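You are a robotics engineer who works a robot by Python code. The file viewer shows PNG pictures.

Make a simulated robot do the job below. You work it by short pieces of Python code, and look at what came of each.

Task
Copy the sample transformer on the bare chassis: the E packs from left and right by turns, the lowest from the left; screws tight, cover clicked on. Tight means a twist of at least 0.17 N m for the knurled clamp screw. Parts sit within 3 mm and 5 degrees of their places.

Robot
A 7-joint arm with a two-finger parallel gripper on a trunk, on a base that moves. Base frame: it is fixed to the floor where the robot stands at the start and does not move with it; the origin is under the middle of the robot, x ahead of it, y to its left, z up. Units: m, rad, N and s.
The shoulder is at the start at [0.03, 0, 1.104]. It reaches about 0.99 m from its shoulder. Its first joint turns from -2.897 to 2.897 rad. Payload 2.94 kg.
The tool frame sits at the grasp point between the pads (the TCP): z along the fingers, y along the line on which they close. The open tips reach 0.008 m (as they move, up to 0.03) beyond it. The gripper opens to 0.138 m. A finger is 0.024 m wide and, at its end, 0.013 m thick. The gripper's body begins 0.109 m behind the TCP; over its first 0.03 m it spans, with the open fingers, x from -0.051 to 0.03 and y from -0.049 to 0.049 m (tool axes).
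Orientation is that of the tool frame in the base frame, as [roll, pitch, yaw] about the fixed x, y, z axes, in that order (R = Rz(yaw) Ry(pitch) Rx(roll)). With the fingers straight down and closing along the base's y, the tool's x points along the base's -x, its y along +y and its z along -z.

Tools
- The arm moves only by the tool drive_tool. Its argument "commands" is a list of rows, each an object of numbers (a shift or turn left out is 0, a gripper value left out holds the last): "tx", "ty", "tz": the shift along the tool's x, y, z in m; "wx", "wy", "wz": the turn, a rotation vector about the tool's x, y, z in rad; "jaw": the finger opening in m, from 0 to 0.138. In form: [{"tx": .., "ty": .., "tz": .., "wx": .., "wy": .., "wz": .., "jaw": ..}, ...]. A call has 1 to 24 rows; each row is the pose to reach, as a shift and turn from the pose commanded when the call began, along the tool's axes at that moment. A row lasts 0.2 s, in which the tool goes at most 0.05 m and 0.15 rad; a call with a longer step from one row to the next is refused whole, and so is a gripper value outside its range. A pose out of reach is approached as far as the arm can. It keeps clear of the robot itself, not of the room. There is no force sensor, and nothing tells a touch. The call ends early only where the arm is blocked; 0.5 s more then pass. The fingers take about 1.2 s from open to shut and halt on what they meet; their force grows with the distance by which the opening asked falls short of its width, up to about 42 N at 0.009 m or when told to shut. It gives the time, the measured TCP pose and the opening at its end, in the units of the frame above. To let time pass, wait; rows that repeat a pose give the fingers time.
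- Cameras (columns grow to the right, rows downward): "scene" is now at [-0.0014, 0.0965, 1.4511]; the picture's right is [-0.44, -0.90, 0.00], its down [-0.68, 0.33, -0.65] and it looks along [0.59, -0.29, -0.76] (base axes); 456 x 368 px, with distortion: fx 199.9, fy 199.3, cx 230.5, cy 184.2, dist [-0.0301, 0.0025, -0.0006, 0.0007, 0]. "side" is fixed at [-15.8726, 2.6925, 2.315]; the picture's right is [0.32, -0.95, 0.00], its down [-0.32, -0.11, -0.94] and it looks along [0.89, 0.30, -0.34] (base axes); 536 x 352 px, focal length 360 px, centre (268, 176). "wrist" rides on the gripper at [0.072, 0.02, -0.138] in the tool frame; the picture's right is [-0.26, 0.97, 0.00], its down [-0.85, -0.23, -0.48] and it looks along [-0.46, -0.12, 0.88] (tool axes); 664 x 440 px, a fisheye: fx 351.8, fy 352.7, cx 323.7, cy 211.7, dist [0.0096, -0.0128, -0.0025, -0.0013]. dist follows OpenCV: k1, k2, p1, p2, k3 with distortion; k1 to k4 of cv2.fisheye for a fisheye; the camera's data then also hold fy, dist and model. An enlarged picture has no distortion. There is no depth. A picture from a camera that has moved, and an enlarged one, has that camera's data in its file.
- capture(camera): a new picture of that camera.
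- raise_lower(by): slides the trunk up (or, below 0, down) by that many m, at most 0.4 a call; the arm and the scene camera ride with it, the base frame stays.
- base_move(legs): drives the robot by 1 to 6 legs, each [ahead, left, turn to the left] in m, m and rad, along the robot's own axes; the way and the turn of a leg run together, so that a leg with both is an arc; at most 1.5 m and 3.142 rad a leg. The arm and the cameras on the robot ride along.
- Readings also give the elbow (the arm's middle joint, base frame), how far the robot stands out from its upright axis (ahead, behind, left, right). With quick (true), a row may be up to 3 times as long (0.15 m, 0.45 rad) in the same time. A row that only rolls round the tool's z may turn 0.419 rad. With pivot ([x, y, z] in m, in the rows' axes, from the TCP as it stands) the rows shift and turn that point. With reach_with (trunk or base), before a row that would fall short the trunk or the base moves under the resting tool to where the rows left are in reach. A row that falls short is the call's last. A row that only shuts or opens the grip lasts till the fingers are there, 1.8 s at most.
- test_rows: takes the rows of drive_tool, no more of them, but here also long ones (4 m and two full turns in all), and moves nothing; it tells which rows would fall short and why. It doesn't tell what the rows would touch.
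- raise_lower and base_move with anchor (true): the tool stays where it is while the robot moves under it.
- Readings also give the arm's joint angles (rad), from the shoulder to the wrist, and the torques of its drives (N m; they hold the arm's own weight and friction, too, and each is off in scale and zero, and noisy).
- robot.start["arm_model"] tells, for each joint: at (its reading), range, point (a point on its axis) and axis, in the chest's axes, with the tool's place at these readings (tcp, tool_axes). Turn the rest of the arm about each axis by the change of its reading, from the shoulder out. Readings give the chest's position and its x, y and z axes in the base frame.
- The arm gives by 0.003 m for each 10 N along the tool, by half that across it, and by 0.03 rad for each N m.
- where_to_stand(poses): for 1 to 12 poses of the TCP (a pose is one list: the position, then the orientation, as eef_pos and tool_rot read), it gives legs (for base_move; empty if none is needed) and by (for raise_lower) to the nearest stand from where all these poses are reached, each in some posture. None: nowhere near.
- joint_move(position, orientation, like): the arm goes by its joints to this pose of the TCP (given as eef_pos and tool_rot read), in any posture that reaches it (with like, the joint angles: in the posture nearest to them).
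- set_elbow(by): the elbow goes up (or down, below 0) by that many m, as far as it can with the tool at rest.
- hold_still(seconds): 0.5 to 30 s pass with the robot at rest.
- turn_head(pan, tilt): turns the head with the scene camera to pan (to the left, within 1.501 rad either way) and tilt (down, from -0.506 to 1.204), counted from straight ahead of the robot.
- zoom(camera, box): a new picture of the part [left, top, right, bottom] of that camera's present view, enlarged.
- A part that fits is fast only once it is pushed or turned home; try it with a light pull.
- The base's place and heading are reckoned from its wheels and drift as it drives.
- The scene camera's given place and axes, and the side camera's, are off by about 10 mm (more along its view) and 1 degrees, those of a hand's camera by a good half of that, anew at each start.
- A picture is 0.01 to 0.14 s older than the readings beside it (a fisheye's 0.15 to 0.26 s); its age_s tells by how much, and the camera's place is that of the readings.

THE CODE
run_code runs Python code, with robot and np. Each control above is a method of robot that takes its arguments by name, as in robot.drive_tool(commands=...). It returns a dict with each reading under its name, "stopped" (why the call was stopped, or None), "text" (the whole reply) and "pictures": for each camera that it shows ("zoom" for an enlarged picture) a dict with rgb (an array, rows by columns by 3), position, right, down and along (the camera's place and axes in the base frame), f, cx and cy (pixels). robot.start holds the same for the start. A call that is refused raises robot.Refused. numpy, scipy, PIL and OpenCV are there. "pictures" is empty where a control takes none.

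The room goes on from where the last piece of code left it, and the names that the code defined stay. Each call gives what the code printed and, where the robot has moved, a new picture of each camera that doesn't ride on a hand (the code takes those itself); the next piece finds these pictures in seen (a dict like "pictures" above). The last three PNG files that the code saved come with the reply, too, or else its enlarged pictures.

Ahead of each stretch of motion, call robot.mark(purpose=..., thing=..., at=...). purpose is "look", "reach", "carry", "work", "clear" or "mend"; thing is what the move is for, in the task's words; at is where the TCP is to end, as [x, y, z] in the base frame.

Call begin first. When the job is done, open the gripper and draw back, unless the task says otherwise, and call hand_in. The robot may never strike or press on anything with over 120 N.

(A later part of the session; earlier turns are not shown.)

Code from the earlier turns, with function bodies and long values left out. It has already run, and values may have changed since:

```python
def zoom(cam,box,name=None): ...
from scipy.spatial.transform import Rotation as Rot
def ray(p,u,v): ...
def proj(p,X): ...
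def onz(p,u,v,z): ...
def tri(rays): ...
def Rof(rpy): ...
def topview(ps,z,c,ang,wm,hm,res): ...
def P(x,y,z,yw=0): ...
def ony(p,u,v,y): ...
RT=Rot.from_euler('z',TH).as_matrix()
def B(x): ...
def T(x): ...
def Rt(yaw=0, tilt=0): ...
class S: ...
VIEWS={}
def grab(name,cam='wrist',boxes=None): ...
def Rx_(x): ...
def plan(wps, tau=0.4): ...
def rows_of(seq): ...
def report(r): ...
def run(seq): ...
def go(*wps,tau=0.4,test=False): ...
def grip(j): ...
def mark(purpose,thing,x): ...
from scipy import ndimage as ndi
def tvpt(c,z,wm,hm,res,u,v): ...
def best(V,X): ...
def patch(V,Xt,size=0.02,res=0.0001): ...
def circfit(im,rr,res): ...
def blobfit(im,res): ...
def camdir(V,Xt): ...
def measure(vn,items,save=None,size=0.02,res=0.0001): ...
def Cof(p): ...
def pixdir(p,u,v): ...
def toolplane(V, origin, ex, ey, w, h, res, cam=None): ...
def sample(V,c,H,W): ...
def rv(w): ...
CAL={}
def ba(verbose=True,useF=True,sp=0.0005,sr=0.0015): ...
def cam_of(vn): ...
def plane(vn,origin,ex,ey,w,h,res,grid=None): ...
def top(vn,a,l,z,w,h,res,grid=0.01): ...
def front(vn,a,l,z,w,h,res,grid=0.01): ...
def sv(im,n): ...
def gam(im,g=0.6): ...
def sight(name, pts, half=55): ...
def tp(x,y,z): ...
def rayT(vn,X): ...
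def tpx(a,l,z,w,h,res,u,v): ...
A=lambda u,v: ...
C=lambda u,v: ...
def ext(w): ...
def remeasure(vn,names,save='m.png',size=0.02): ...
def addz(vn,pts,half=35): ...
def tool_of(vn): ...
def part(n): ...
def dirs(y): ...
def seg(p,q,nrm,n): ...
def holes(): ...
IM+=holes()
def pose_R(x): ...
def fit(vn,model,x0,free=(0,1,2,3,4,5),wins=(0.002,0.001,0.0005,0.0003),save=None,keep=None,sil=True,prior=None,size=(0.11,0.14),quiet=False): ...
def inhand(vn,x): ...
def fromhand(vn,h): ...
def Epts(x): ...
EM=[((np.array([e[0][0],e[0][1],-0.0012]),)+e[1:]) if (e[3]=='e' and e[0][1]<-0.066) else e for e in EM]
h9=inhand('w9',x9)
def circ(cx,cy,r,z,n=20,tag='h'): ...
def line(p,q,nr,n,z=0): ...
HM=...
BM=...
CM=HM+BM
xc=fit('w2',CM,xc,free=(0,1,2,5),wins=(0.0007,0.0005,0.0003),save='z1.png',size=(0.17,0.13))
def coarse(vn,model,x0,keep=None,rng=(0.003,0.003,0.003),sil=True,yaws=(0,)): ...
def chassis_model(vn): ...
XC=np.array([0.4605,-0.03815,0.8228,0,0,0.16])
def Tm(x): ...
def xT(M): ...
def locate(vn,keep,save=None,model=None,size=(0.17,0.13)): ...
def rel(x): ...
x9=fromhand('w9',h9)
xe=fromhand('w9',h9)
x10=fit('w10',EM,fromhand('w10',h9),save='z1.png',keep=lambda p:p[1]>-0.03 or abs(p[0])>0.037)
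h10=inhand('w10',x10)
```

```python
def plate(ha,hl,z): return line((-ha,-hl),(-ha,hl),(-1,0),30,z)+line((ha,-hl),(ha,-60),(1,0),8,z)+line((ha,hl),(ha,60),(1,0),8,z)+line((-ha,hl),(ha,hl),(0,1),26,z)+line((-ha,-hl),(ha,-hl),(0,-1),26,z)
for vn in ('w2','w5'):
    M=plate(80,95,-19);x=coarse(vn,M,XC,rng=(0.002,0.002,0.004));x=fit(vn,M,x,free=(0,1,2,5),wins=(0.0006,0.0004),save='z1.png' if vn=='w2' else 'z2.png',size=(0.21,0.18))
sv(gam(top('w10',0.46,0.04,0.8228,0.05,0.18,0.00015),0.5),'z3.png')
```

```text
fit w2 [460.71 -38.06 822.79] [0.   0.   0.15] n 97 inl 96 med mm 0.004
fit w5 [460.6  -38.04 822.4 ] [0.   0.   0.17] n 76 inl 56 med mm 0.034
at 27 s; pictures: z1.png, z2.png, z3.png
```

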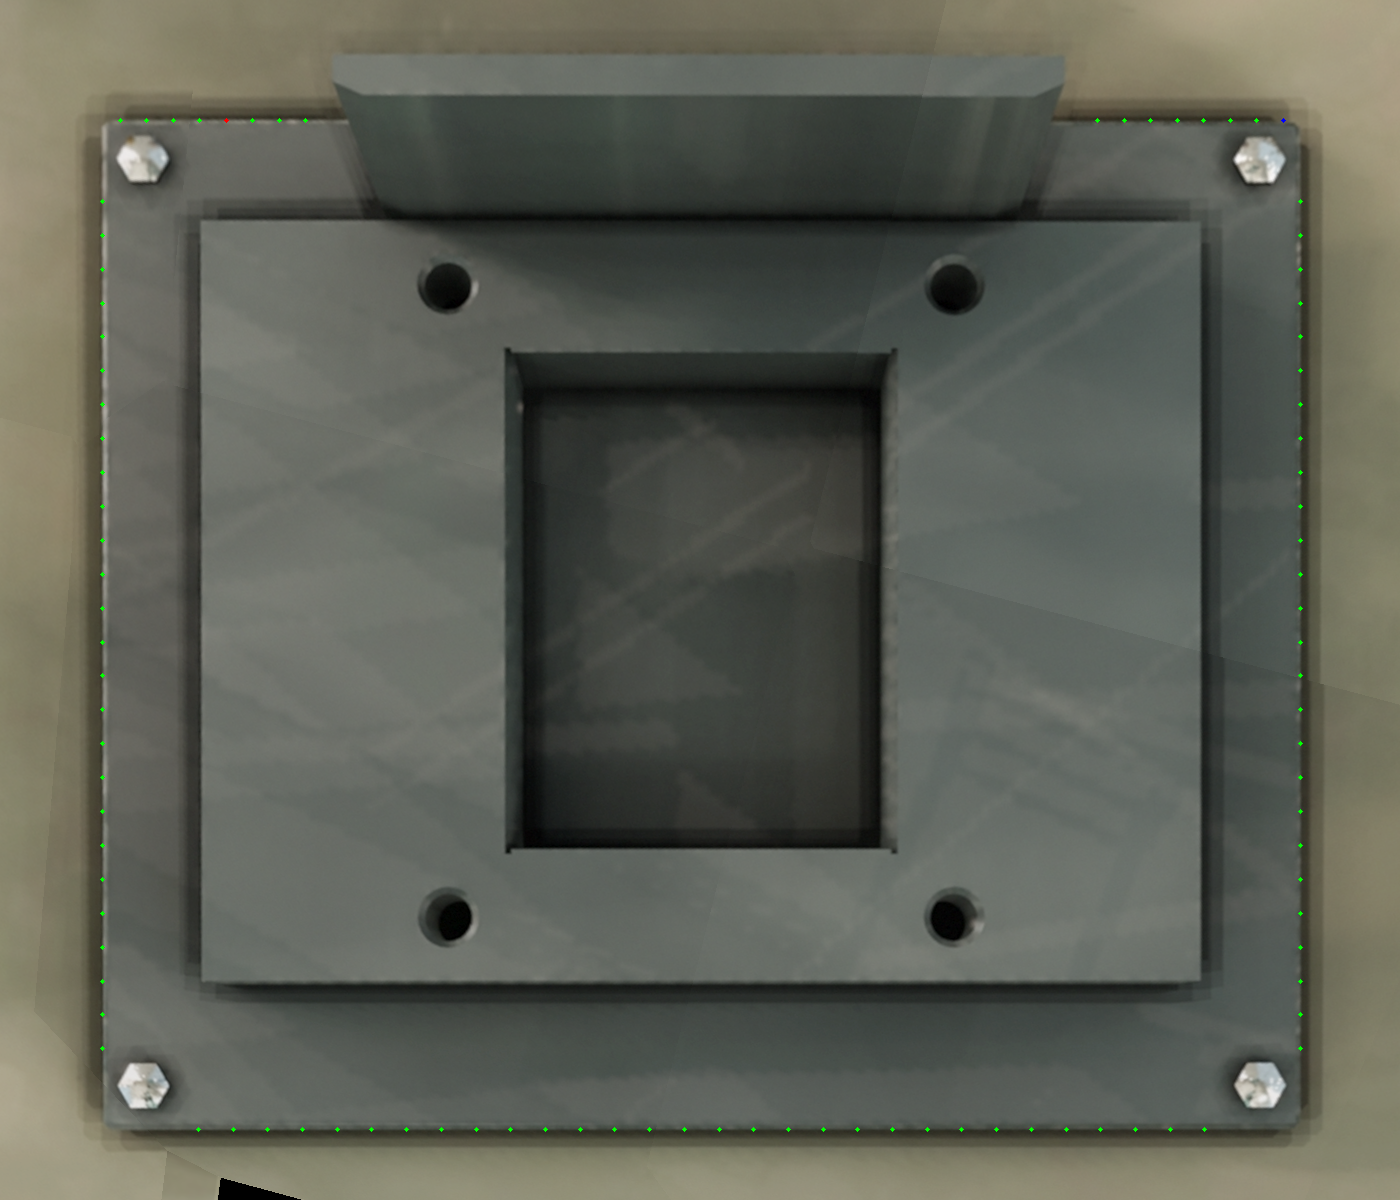

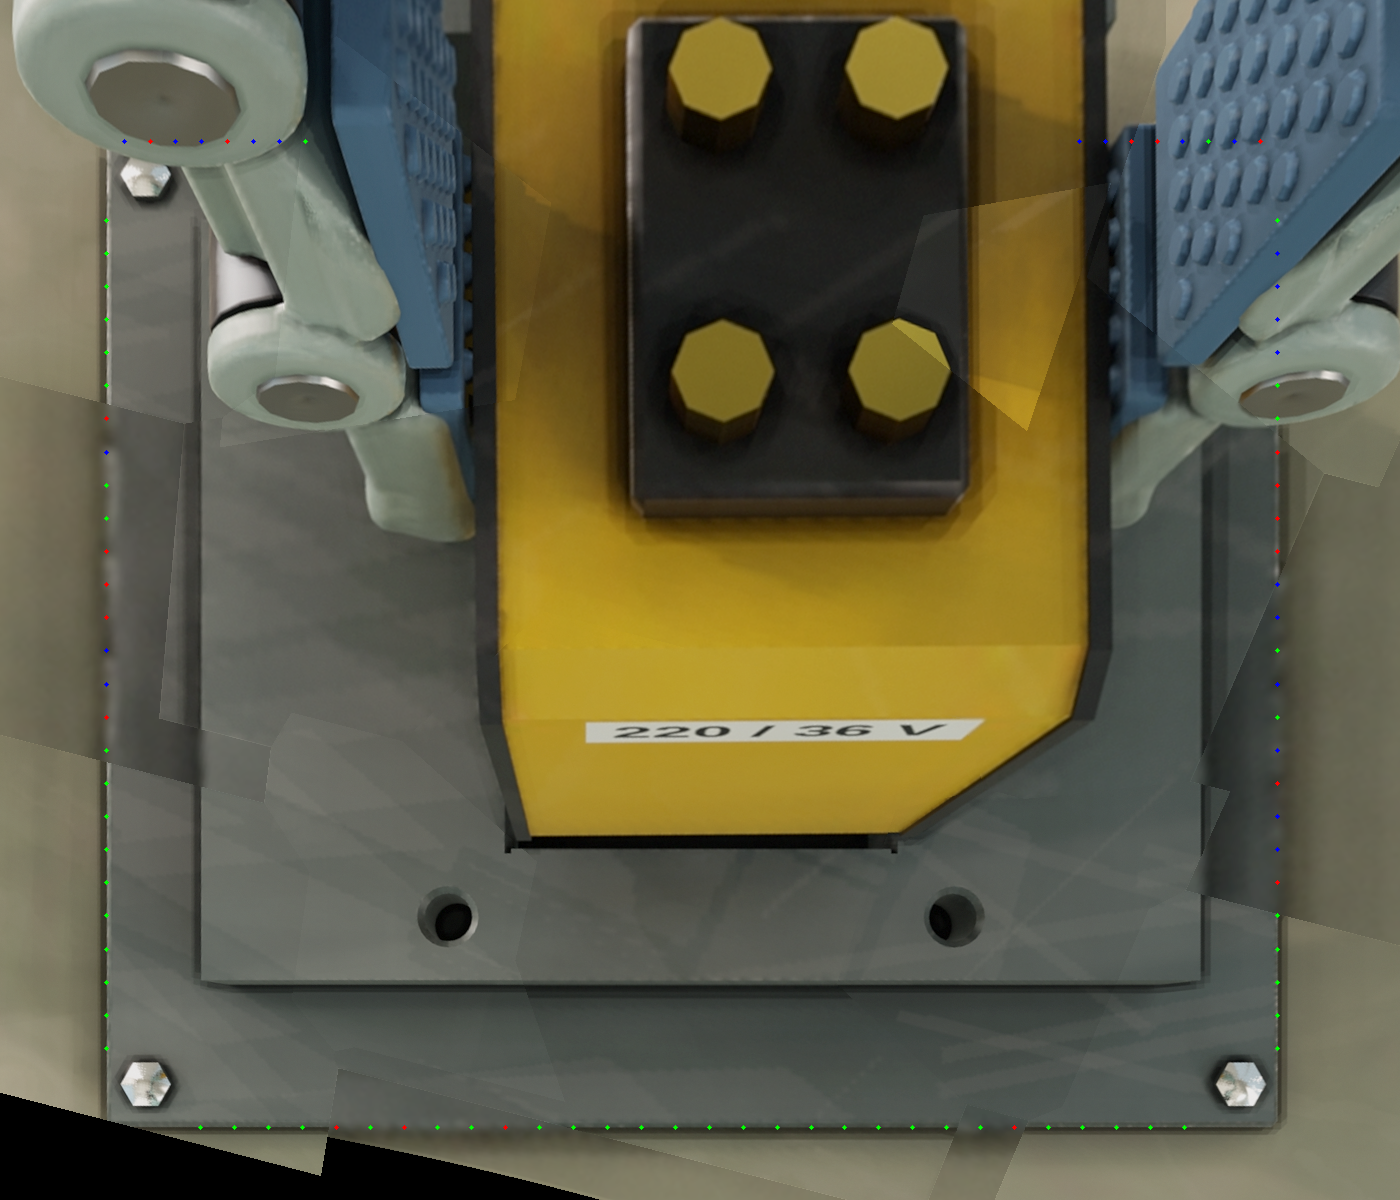

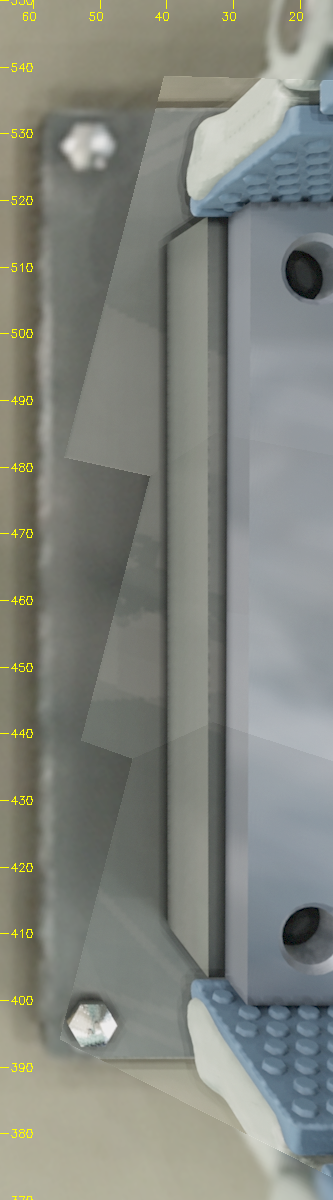

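```python
XC=np.array([0.4606,-0.0381,0.8227,0,0,0.16])
BM=BM+plate(80,95,-19)
addz('w10',[(0.39,0.05,0.804,50),(0.46,0.055,0.804,60),(0.53,0.05,0.804,50),(0.385,-0.04,0.804,50)])
locate('w10',lambda p:(p[2]<-0.01 and (p[1]>0.07 or p[0]<-0.07 and -0.04<p[1]<0.02)) or (p[1]>0.074 and abs(p[0])<0.05) or (p[0]>0.047 and -0.045<p[1]<-0.03),'z1.png',size=(0.21,0.18))
rel(fromhand('w10',h10))
```

```text
fit w10 [460.6  -40.89 823.24] [ 0.11 -0.2   0.18] n 83 inl 82 med mm 0.041
tool - cmd mm [-0.24  2.37  0.44] mrad [-2.9  4.  -4.9]
in chassis mm [ 0.06 62.59  7.91] deg [-0.21 -0.08 -0.31]
at 27 s; pictures: z1.png
```

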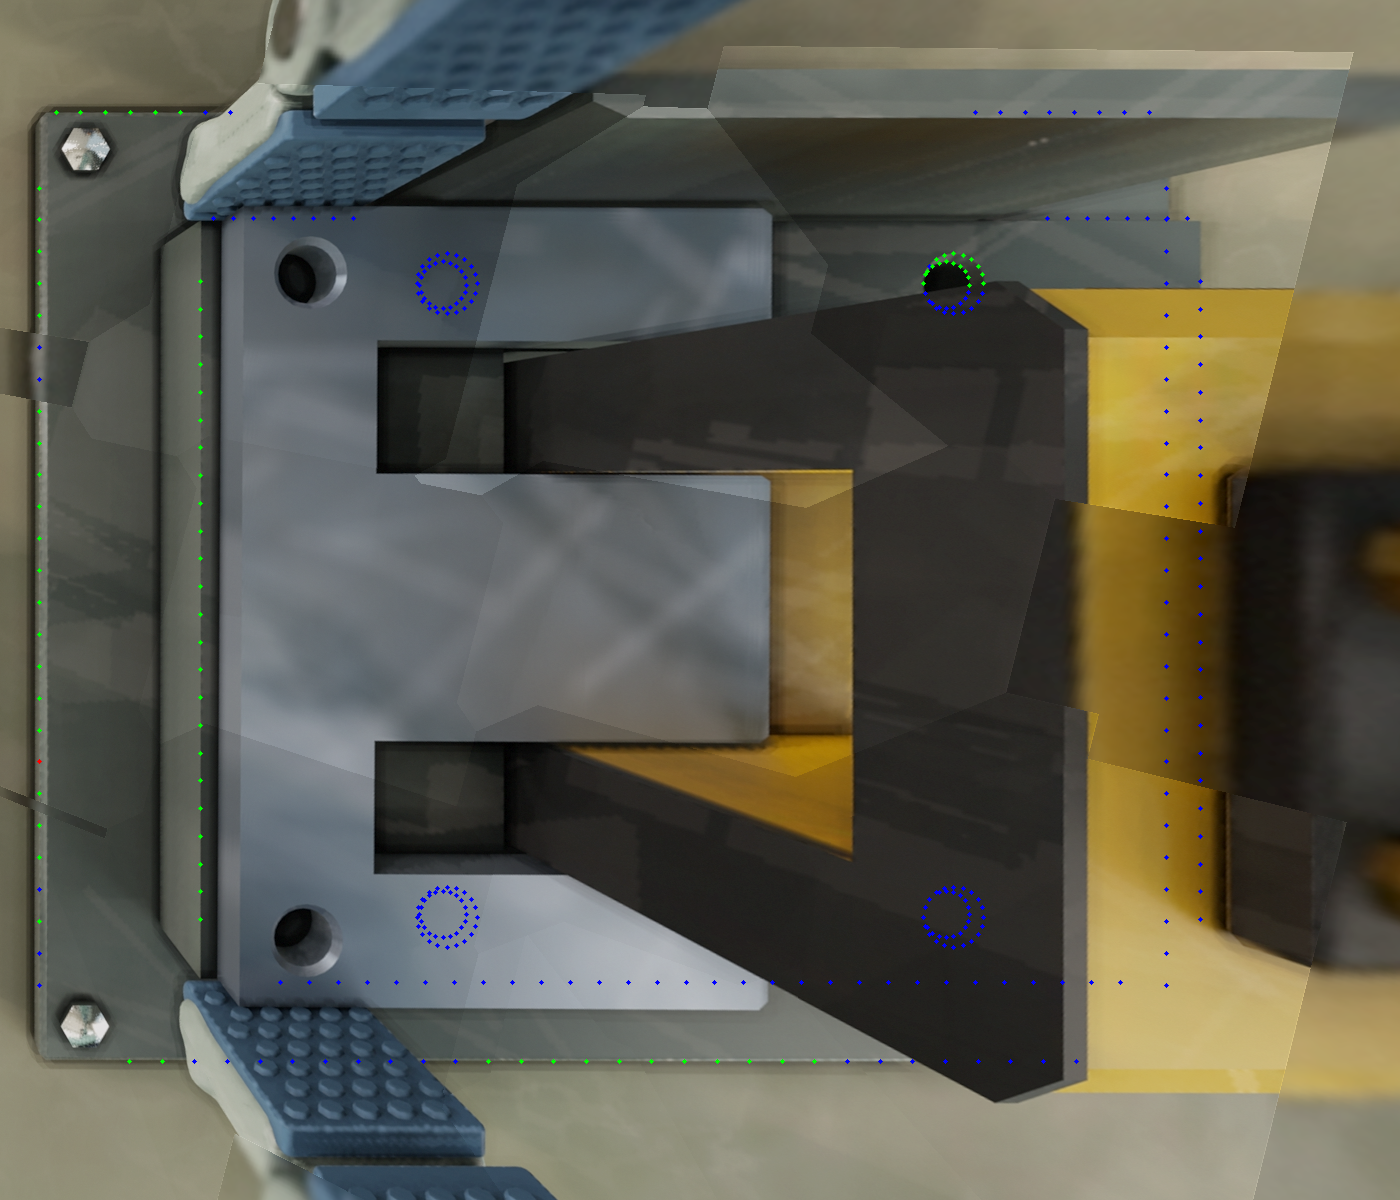

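```python
def sym(c1,c2):
    Rc,tc=CAL['Rc'],CAL['tc'];Mi=np.array([1,-1,1])
    return tri([(tc,Rc@c1),(tc*Mi,(Rc@c2)*Mi)])
Vw=VIEWS['w4']['full']
print('lower',sym(pixdir(Vw,223,203),pixdir(Vw,421,156)),'upper',sym(pixdir(Vw,190,258),pixdir(Vw,452,204)))
R5,o5=cam_of('w5')
def d5(u,v):
    X=np.array([0.4606-(v-600)*0.00015,-0.03804-(u-700)*0.00015,0.8224]);c=(X-o5)@R5;return c/np.linalg.norm(c)
print(sym(d5(308,398),d5(1297,396)))
for n in ['I1','I2','I3','I4','I5','I6','K1','K2']: print(n,part(n))
```

```text
lower (array([ 0.0122, -0.0423, -0.0056]), [np.float64(5.533042394298967e-05), np.float64(5.411596483565653e-05)]) upper (array([ 0.0145, -0.0412, -0.0489]), [np.float64(0.0004673018018341235), np.float64(0.00046708500803816736)])
(array([ 0.0139,  0.0401, -0.0093]), [np.float64(0.0001477204919511496), np.float64(0.00014772049195115107)])
I1 (array([ 0.4122, -0.2918,  0.821 ]), np.float64(-2.6739105095259985))
I2 (array([ 0.4116, -0.3431,  0.8209]), np.float64(0.15651416745736774))
I3 (array([ 0.4117, -0.3932,  0.8207]), np.float64(0.14834974659999942))
I4 (array([ 0.4119, -0.4433,  0.8204]), np.float64(0.17207563565368578))
I5 (array([ 0.5568, -0.3094,  0.8209]), np.float64(0.15137547894516246))
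I6 (array([ 0.5692, -0.3492,  0.8209]), np.float64(0.13037796652100092))
K1 (array([ 0.5717, -0.3927,  0.8208]), np.float64(0.13892070695677022))
K2 (array([ 0.5706, -0.4556,  0.8206]), np.float64(2.242774876820323))
at 27 s; pictures: none, as the robot has not moved
```

```python
GI=0.0527
def Ihover(n):
    m,y=part(n);ea,el=dirs(y);g=m-GI*ea;return g,y,np.r_[m[:2],m[2]+0.0015,0,0,y]
g,y,xi=Ihover('I1')
mark('clear','E pack',[S.x[0],S.x[1],0.94])
go(dict(jaw=0.126,t=0.3),dict(z=0.93,v=0.2))
mark('reach','I pack',[g[0],g[1],0.845])
r=go(dict(a=0.42,l=-0.13,z=0.945,yaw=-40,jaw=0.030),dict(a=g[0],l=g[1],z=0.91,yaw=y),dict(z=0.872,v=0.12))
def Ipts(x):
    Rp=pose_R(x);return [tuple(x[:3]+Rp@np.array([u,0,0]))+(55,) for u in(-0.045,0,0.045)]
sight('w11',Ipts(xi))
x=coarse('w11',IM,xi);x11=fit('w11',IM,x,free=(0,1,2,5),wins=(0.0008,0.0005,0.0003),save='z1.png',size=(0.06,0.14))
sv(VIEWS['w11']['full']['rgb'],'w.png')
cam=(CAL['Rc'],CAL['tc'])
sv(toolplane(VIEWS['w11'],[0,-r['gripper_width']/2,0.01],[1,0,0],[0,0,1],0.05,0.06,0.0001,cam),'z2.png');print(ext(r['gripper_width']))
```

```text
t=28.6 cmd [  0.4608   0.025    0.93   -89.75     0.       0.    ] err mm [-1.8 -0.6  0.5] rot mrad [-2.   0.6 -6.6] w 0.1256 stop None
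   q [0.541, 0.188, 0.408, 2.286, -0.119, 0.686, 1.794] tau [-0.68, -8.6, 0.06, -6.62, 0.06, 0.03, 0.01] chest z 1.1048
t=32.0 cmd [ 0.3596 -0.2894  0.872  -2.6739  0.      0.    ] err mm [-1.  -1.2 -1.7] rot mrad [ 1.5 -2.1 -2.4] w 0.0302 stop None
   q [1.356, 0.377, 0.251, 2.248, -0.175, 0.534, -0.653] tau [-0.39, -11.98, 0.61, -6.08, 0.03, -0.1, 0.02] chest z 1.1047
grab w11 9.1 s
fit w11 [ 412.22 -292.38  820.95] [ 0.   0.  -2.7] n 68 inl 68 med mm 0.035
0.029990269630539926
at 32 s; pictures: scene, side, z1.png, w.png, z2.png
```

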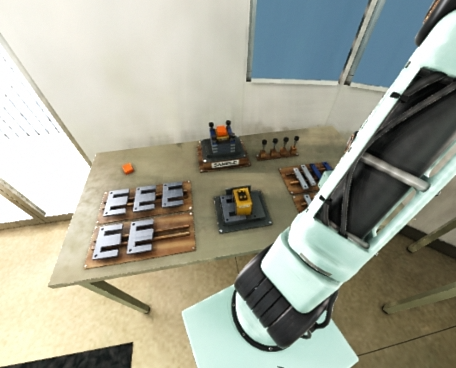

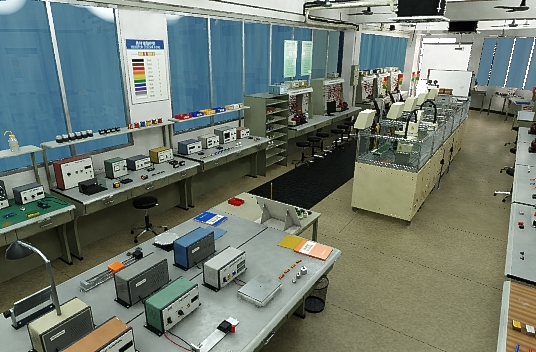

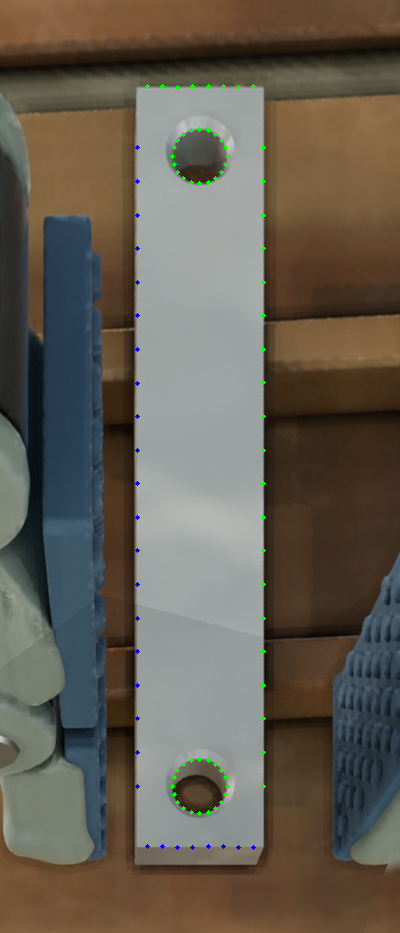

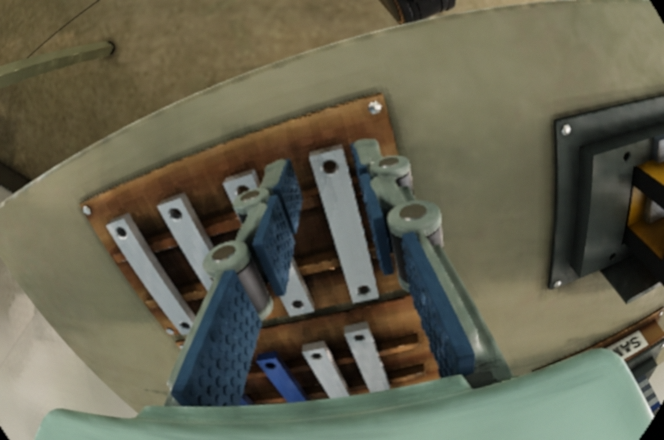

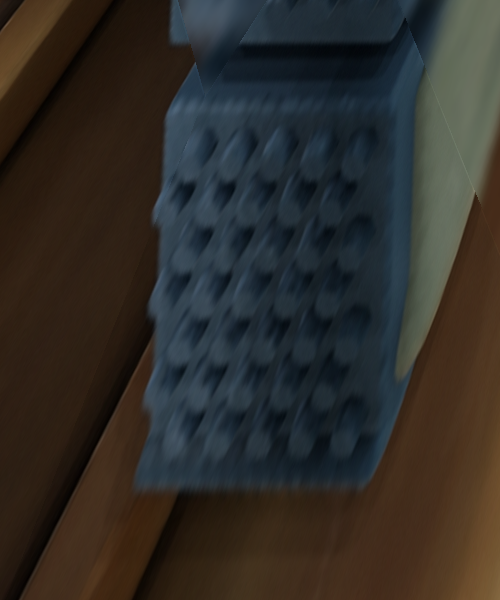

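```python
def ext(w): return float(np.interp(w,[0,0.019,0.030,0.045,0.055,0.07,0.085,0.095,0.105,0.1138,0.1274,0.138],[0.0272,0.0286,0.0290,0.0290,0.0285,0.0272,0.0252,0.0231,0.0208,0.0183,0.0127,0.008]))
def grasp_target(vn,x,off,ztop,dyaw=0):
    # command that brings the TCP to part point off (X,Y), with the part's top ztop along the tool
    Rw,pw=tool_of(vn);g=x[:3]+pose_R([0,0,0,0,0,x[5]])@np.array([off[0],off[1],ztop])
    yw=np.degrees(np.arctan2(-Rw[1,0],-Rw[0,0]));d=(x[5]+dyaw-yw+180)%360-180
    t=S.x.copy();t[:3]+=g-pw;t[3]+=d;print('target',t,'shift mm',np.round((g-pw)*1000,1),round(d,2));return t
def D_(t,**k): return dict(dict(a=t[0],l=t[1],z=t[2],yaw=t[3]),**k)
t=grasp_target('w11',x11,(-GI,0),0.0214)
go(D_(t,z=t[2]+0.015,v=0.08),D_(t,v=0.06))
r=grip(0.0)
xi=x11.copy()
sight('w12',Ipts(xi))
x=coarse('w12',IM,xi);x12=fit('w12',IM,x,free=(0,1,2,5),wins=(0.0008,0.0005,0.0003),save='z1.png',size=(0.06,0.14))
def hp(h): print('in hand mm',np.round(h[1]*1000,2),np.round(Rot.from_matrix(h[0]).as_euler('xyz',degrees=True),2))
h12=inhand('w12',x12);hp(h12)
sv(VIEWS['w12']['full']['rgb'],'w.png')
sv(toolplane(VIEWS['w12'],[0,-0.0095,0.01],[1,0,0],[0,0,1],0.05,0.06,0.0001,cam),'z2.png')
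```

```text
target [ 0.3606 -0.2887  0.8441 -2.5651  0.      0.    ] shift mm [  1.    0.6 -27.9] 0.11
t=33.4 cmd [ 0.3606 -0.2887  0.8441 -2.5651  0.      0.    ] err mm [-1.3 -1.1  0.1] rot mrad [ 1.5 -2.1 -4.3] w 0.0302 stop None
   q [1.323, 0.445, 0.22, 2.255, -0.208, 0.461, -0.62] tau [-0.52, -11.21, 0.18, -4.87, 0.05, -0.06, 0.05] chest z 1.1047
t=34.2 cmd [ 0.3606 -0.2887  0.8441 -2.5651  0.      0.    ] err mm [-1.3 -1.  -0.2] rot mrad [ 1.5 -2.1 -4.3] w 0.0191 stop None
   q [1.323, 0.445, 0.22, 2.255, -0.208, 0.459, -0.62] tau [-0.6, -11.73, 0.41, -5.05, 0.12, -0.1, -0.01] chest z 1.1047
grab w12 9.6 s
fit w12 [ 411.38 -292.38  822.24] [ 0.    0.   -2.92] n 65 inl 65 med mm 0.040
in hand mm [-52.11  -0.14  21.76] [ 179.91   -0.11 -179.89]
at 34 s; pictures: scene, side, z1.png, w.png, z2.png
```

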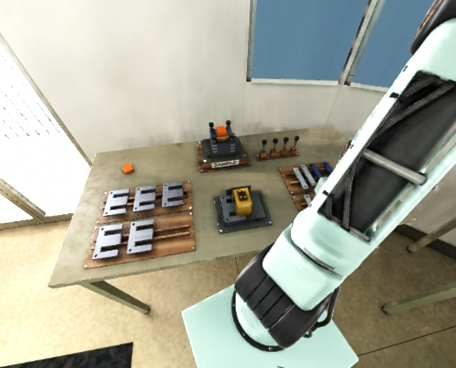

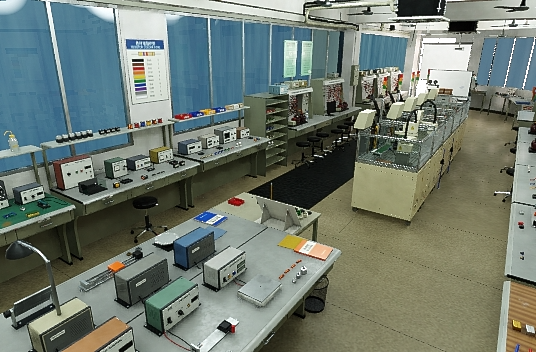

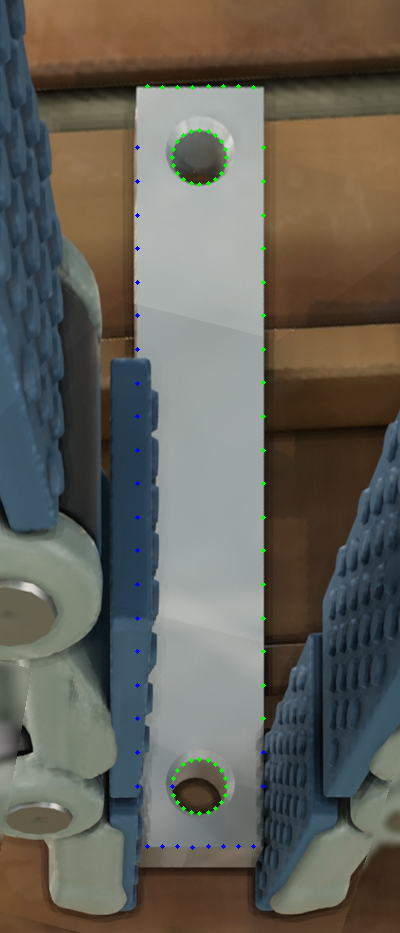

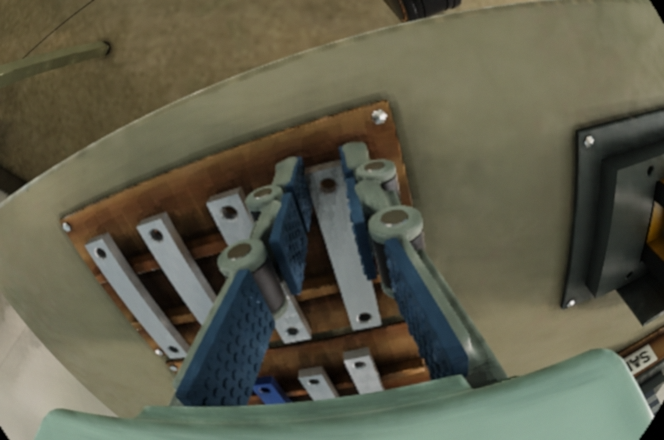

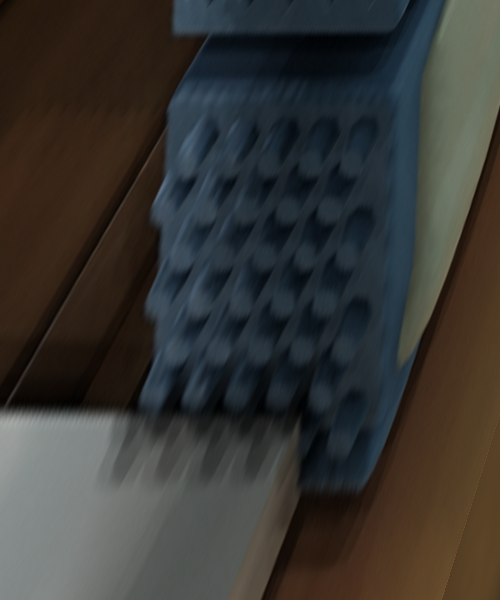

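```python
def W_(X,Y,Z): return (Tm(XC)@np.array([X,Y,Z,1]))[:3]
def cmd_for(h,X,Y,Z,yaw,base=None):
    # command (no correction) that puts the held part's origin at chassis X,Y,Z with tool yaw
    Rw=RT.T@Rt(yaw);return np.r_[W_(X,Y,Z)-Rw@h[1],yaw,0,0]
t=cmd_for(h12,-0.004,-0.046,0.013,0.16)
mark('carry','I pack',cmd_for(h12,0,-0.038,0.008,0.16))
r=go(dict(dz=0.022,v=0.12),D_(t,l=t[1]-0.025,z=0.868,v=0.2),D_(t,v=0.08))
def chpts(lst): return [tuple(W_(*p[:3]))+(p[3],) for p in lst]
S.x0=S.x.copy()
xi=np.r_[W_(-0.004,-0.046,0.013),0,0,0.16]
sight('w13',Ipts(xi)+chpts([(-0.065,-0.075,-0.01,60),(-0.065,0.0,-0.01,60),(-0.065,0.06,-0.01,60),(0,-0.085,-0.01,55),(0.06,-0.085,-0.01,45)]))
x13=fit('w13',IM,fromhand('w13',h12),save='z1.png',size=(0.06,0.14),prior=[.001]*3+[.2,1,1]);h13=inhand('w13',x13);hp(h13)
locate('w13',lambda p:p[0]<-0.057 and p[1]>-0.005 or p[0]<-0.07 and p[1]<-0.07 or p[1]<-0.074 and p[0]<-0.03,'z2.png',size=(0.21,0.18))
rel(fromhand('w13',h13))
sv(VIEWS['w13']['full']['rgb'],'w.png')
```

```text
t=36.5 cmd [ 0.4046 -0.0841  0.8575  0.16    0.      0.    ] err mm [ 0.   0.2 -0.3] rot mrad [-1.6  2.  -2.9] w 0.0191 stop None
   q [0.824, 0.293, 0.33, 2.482, -0.246, 0.394, -0.009] tau [-0.12, -9.01, 0.59, -4.46, 0.26, -0.07, -0.1] chest z 1.1045
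grab w13 19.3 s
fit w13 [456.45 -84.04 835.8 ] [-0.13  0.48 -0.13] n 67 inl 67 med mm 0.003
in hand mm [-51.85  -0.08  21.3 ] [ 179.96   -0.36 -179.87]
fit w13 [459.5  -37.24 824.14] [ 0.    0.01 -0.25] n 37 inl 32 med mm 0.047
tool - cmd mm [ 1.45 -1.05 -1.71] mrad [-1.6  1.8  4.3]
in chassis mm [ -2.85 -46.81  11.66] deg [-0.13  0.47  0.11]
at 37 s; pictures: scene, side, z1.png, z2.png, w.png
```

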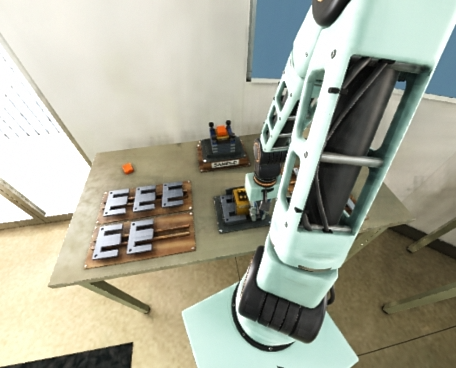

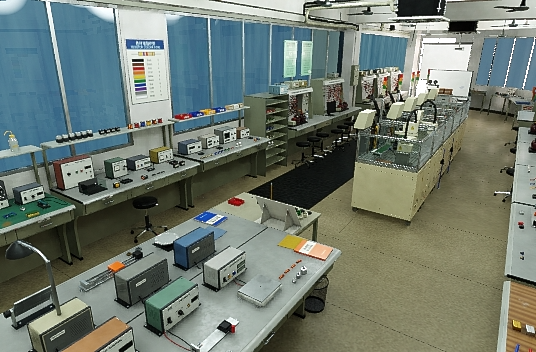

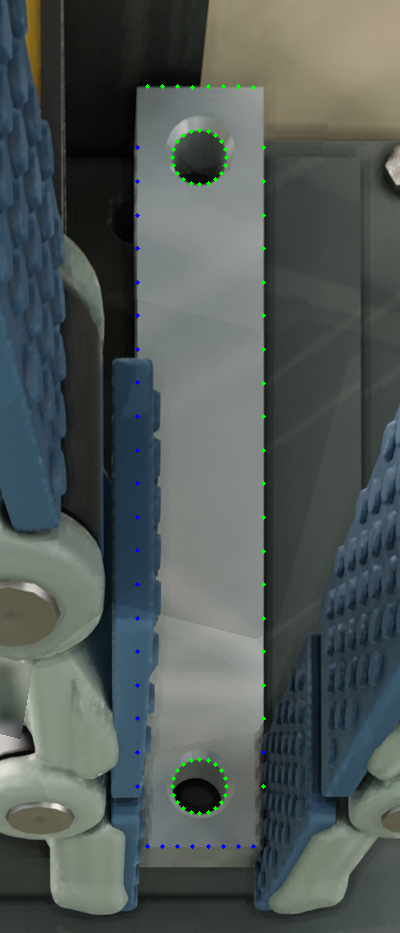

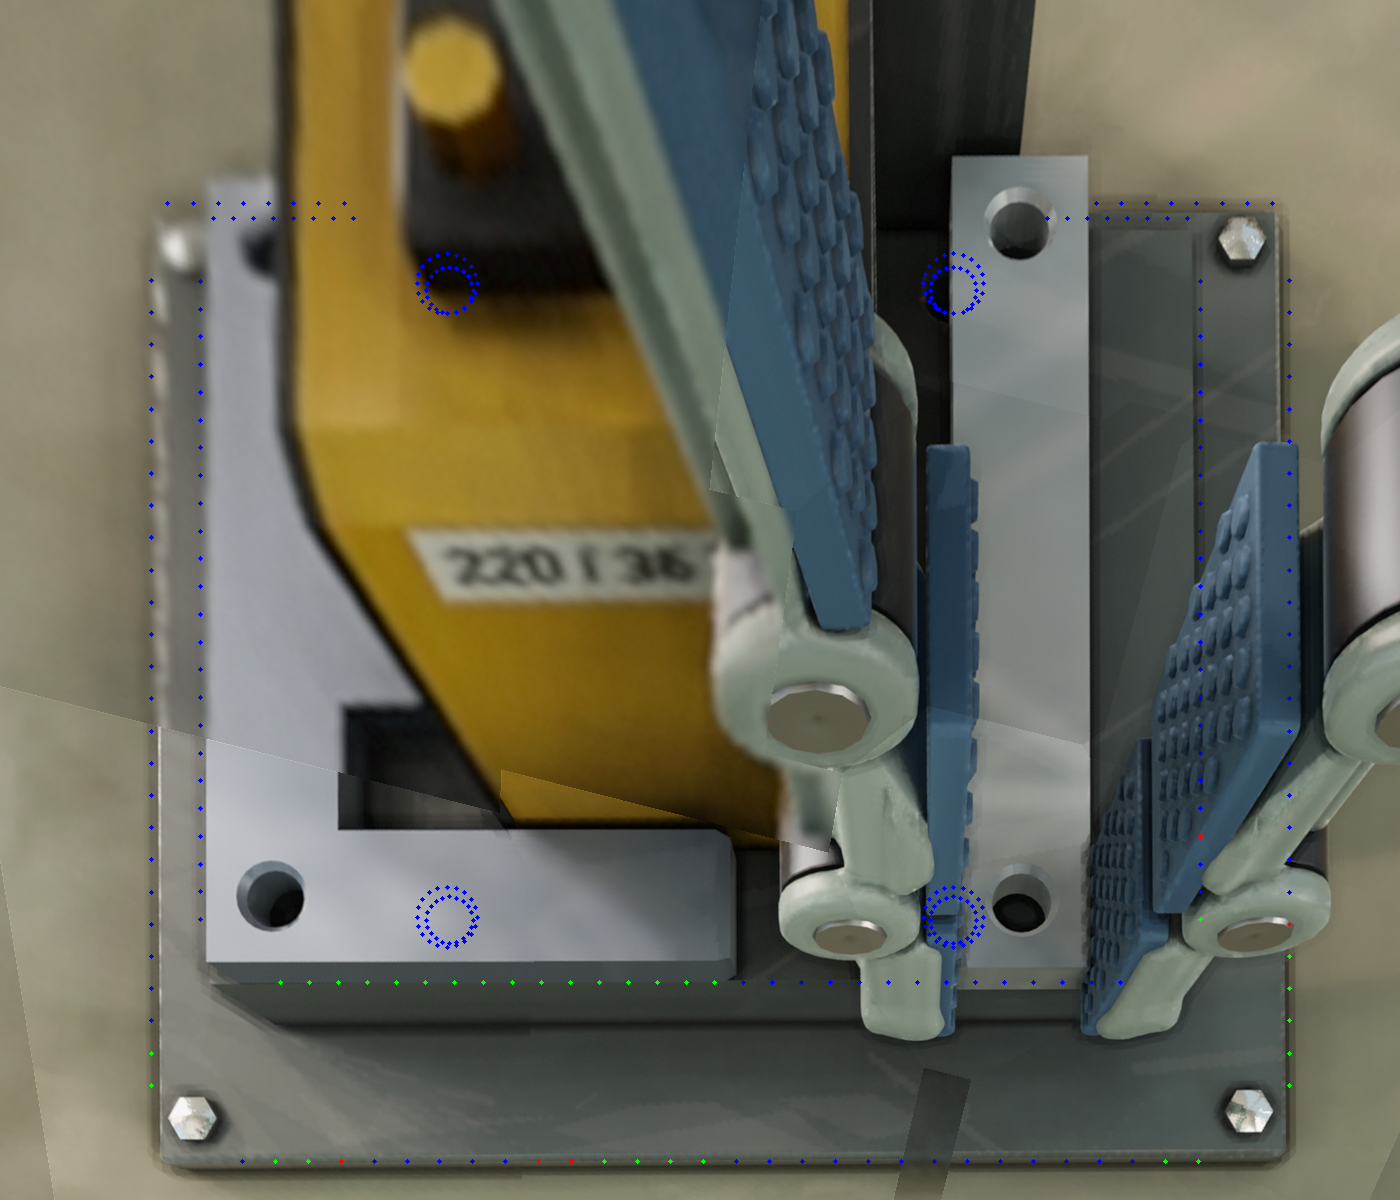

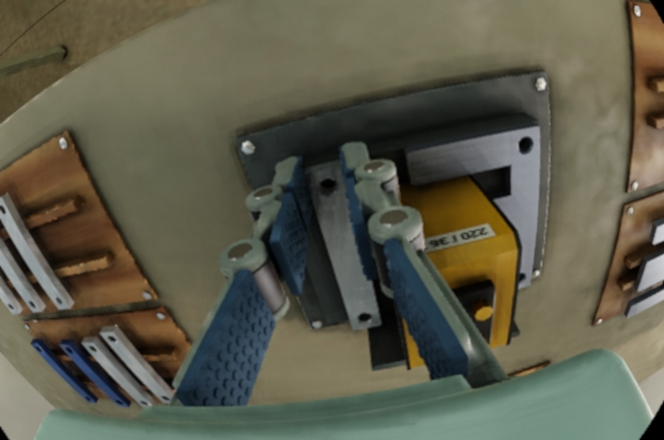

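```python
def hexa(cx,cy,z,r=0.004):
    o=[]
    for i in range(6):
        t0,t1=np.radians(90+60*i),np.radians(150+60*i);tm=(t0+t1)/2
        p=np.array([cx+r*np.cos(t0),cy+r*np.sin(t0),z]);q=np.array([cx+r*np.cos(t1),cy+r*np.sin(t1),z])
        for f in (0.25,0.42,0.58,0.75): o.append((p+(q-p)*f,(q-p)/np.linalg.norm(q-p),np.array([np.cos(tm),np.sin(tm),0]),'e'))
    return o
for vn,kp in (('w2',None),('w5',lambda p:p[0]<0),('w10',lambda p:p[1]>0)):
    M=[e for sx in(-1,1) for sy in(-1,1) for e in hexa(sx*0.073,sy*0.088,-0.017)]
    x=coarse(vn,M,XC,kp,rng=(0.001,0.001,0.002));x=fit(vn,M,x,free=(0,1,2,5),wins=(0.0006,0.0004),keep=kp)
BOLT=M
BM=[e[:3]+('e',) for e in BM]+BOLT
locate('w13',lambda p:p[2]<-0.01 and not(p[0]>0 and p[1]>0) or p[1]<-0.05,'z2.png',size=(0.21,0.18))
rel(fromhand('w13',h13))
```

```text
fit w2 [460.65 -38.04 823.5 ] [0.   0.   0.17] n 52 inl 41 med mm 0.065
fit w5 [460.62 -38.02 823.04] [0.   0.   0.17] n 24 inl 24 med mm 0.019
fit w10 [460.49 -38.29 822.98] [0.   0.   0.08] n 22 inl 21 med mm 0.033
fit w13 [460.48 -36.93 821.97] [0.01 0.16 0.15] n 78 inl 69 med mm 0.045
tool - cmd mm [ 0.06 -0.98  0.32] mrad [-1.8 -0.8 -2.7]
in chassis mm [ -4.19 -47.1   13.82] deg [-0.14  0.32 -0.29]
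at 37 s; pictures: z2.png
```

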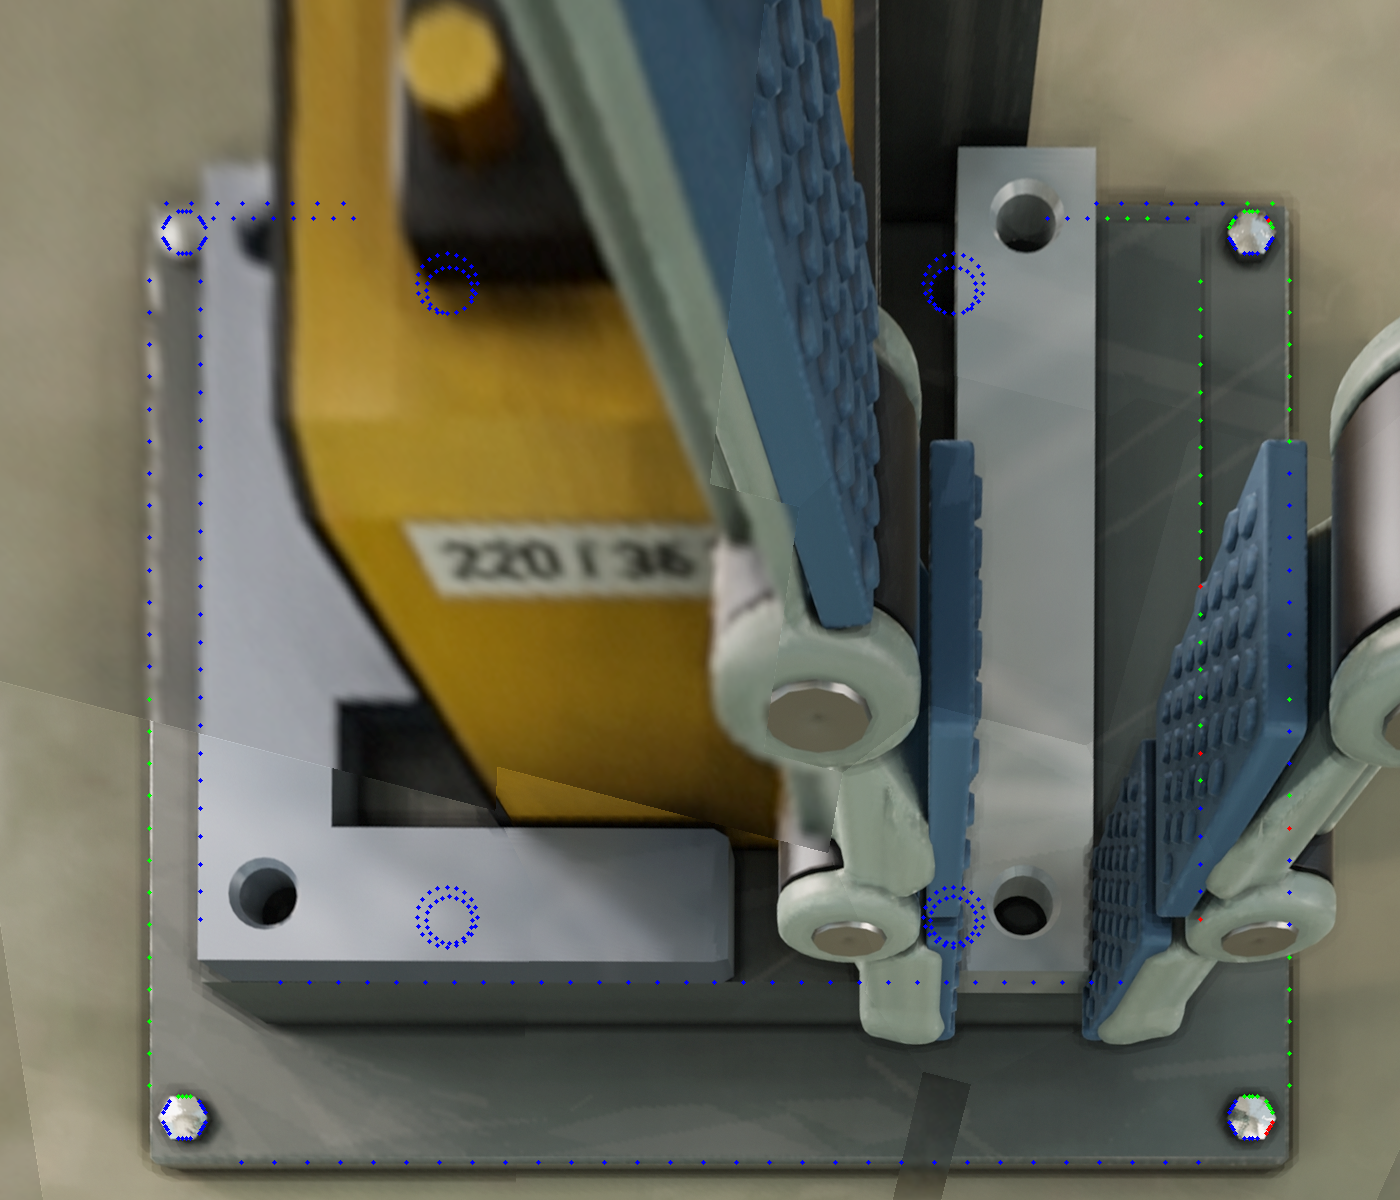

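```python
def corr(rl,X,Y,Z,h,yaw0=0):
    # command that takes the held part from its measured place rl to X,Y,Z (chassis), squared to yaw0
    dy=(yaw0-rl[5]+180)%360-180
    t=S.x.copy();t[3]+=dy
    t[:3]+=pose_R(XC)@(np.array([X,Y,Z])-rl[:3])-(RT.T@Rx_(t)-RT.T@Rx_(S.x))@h[1];return t
rl=rel(fromhand('w13',h13))
t=corr(rl,-0.0002,-0.0385,0.0079,h13)
r=go(D_(t,a=t[0]-0.001,z=t[2]+0.002,v=0.03),D_(t,v=0.012))
xi=np.r_[W_(0,-0.0385,0.008),0,0,0.16]
FR=[(-0.073,-0.088,-0.017,30),(-0.073,0.088,-0.017,30),(0.073,-0.088,-0.017,30),(0.0,-0.085,-0.01,55)]
sight('w14',Ipts(xi)+chpts(FR))
x14=fit('w14',IM,fromhand('w14',h13),save='z1.png',size=(0.06,0.14),prior=[.001]*3+[.2,1,1]);h14=inhand('w14',x14);hp(h14)
locate('w14',lambda p:p[2]<-0.01 and not(p[0]>0 and p[1]>0) or p[1]<-0.05,'z2.png',size=(0.21,0.18))
rel(fromhand('w14',h14))
```

```text
in chassis mm [ -4.19 -47.1   13.82] deg [-0.14  0.32 -0.29]
t=37.6 cmd [ 0.4086 -0.0758  0.8515  0.4459  0.      0.    ] err mm [-1.8 -0.3  1.6] rot mrad [-0.6  4.  -1.8] w 0.0191 stop None
   q [0.785, 0.309, 0.321, 2.477, -0.262, 0.384, 0.028] tau [-1.54, -7.6, 1.38, -5.19, 0.27, -0.58, 0.03] chest z 1.1046
grab w14 18.3 s
fit w14 [458.59 -75.86 831.56] [-0.1   0.59  0.18] n 67 inl 67 med mm 0.005
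in hand mm [-51.86  -0.1   21.34] [ 179.94   -0.36 -179.84]
fit w14 [460.32 -38.25 822.88] [0.01 0.25 0.1 ] n 80 inl 69 med mm 0.033
tool - cmd mm [-1.58 -0.19  1.15] mrad [-0.7 -0.3 -0.8]
in chassis mm [ -1.83 -37.6    8.67] deg [-0.1   0.34  0.08]
at 38 s; pictures: scene, side, z1.png, z2.png
```

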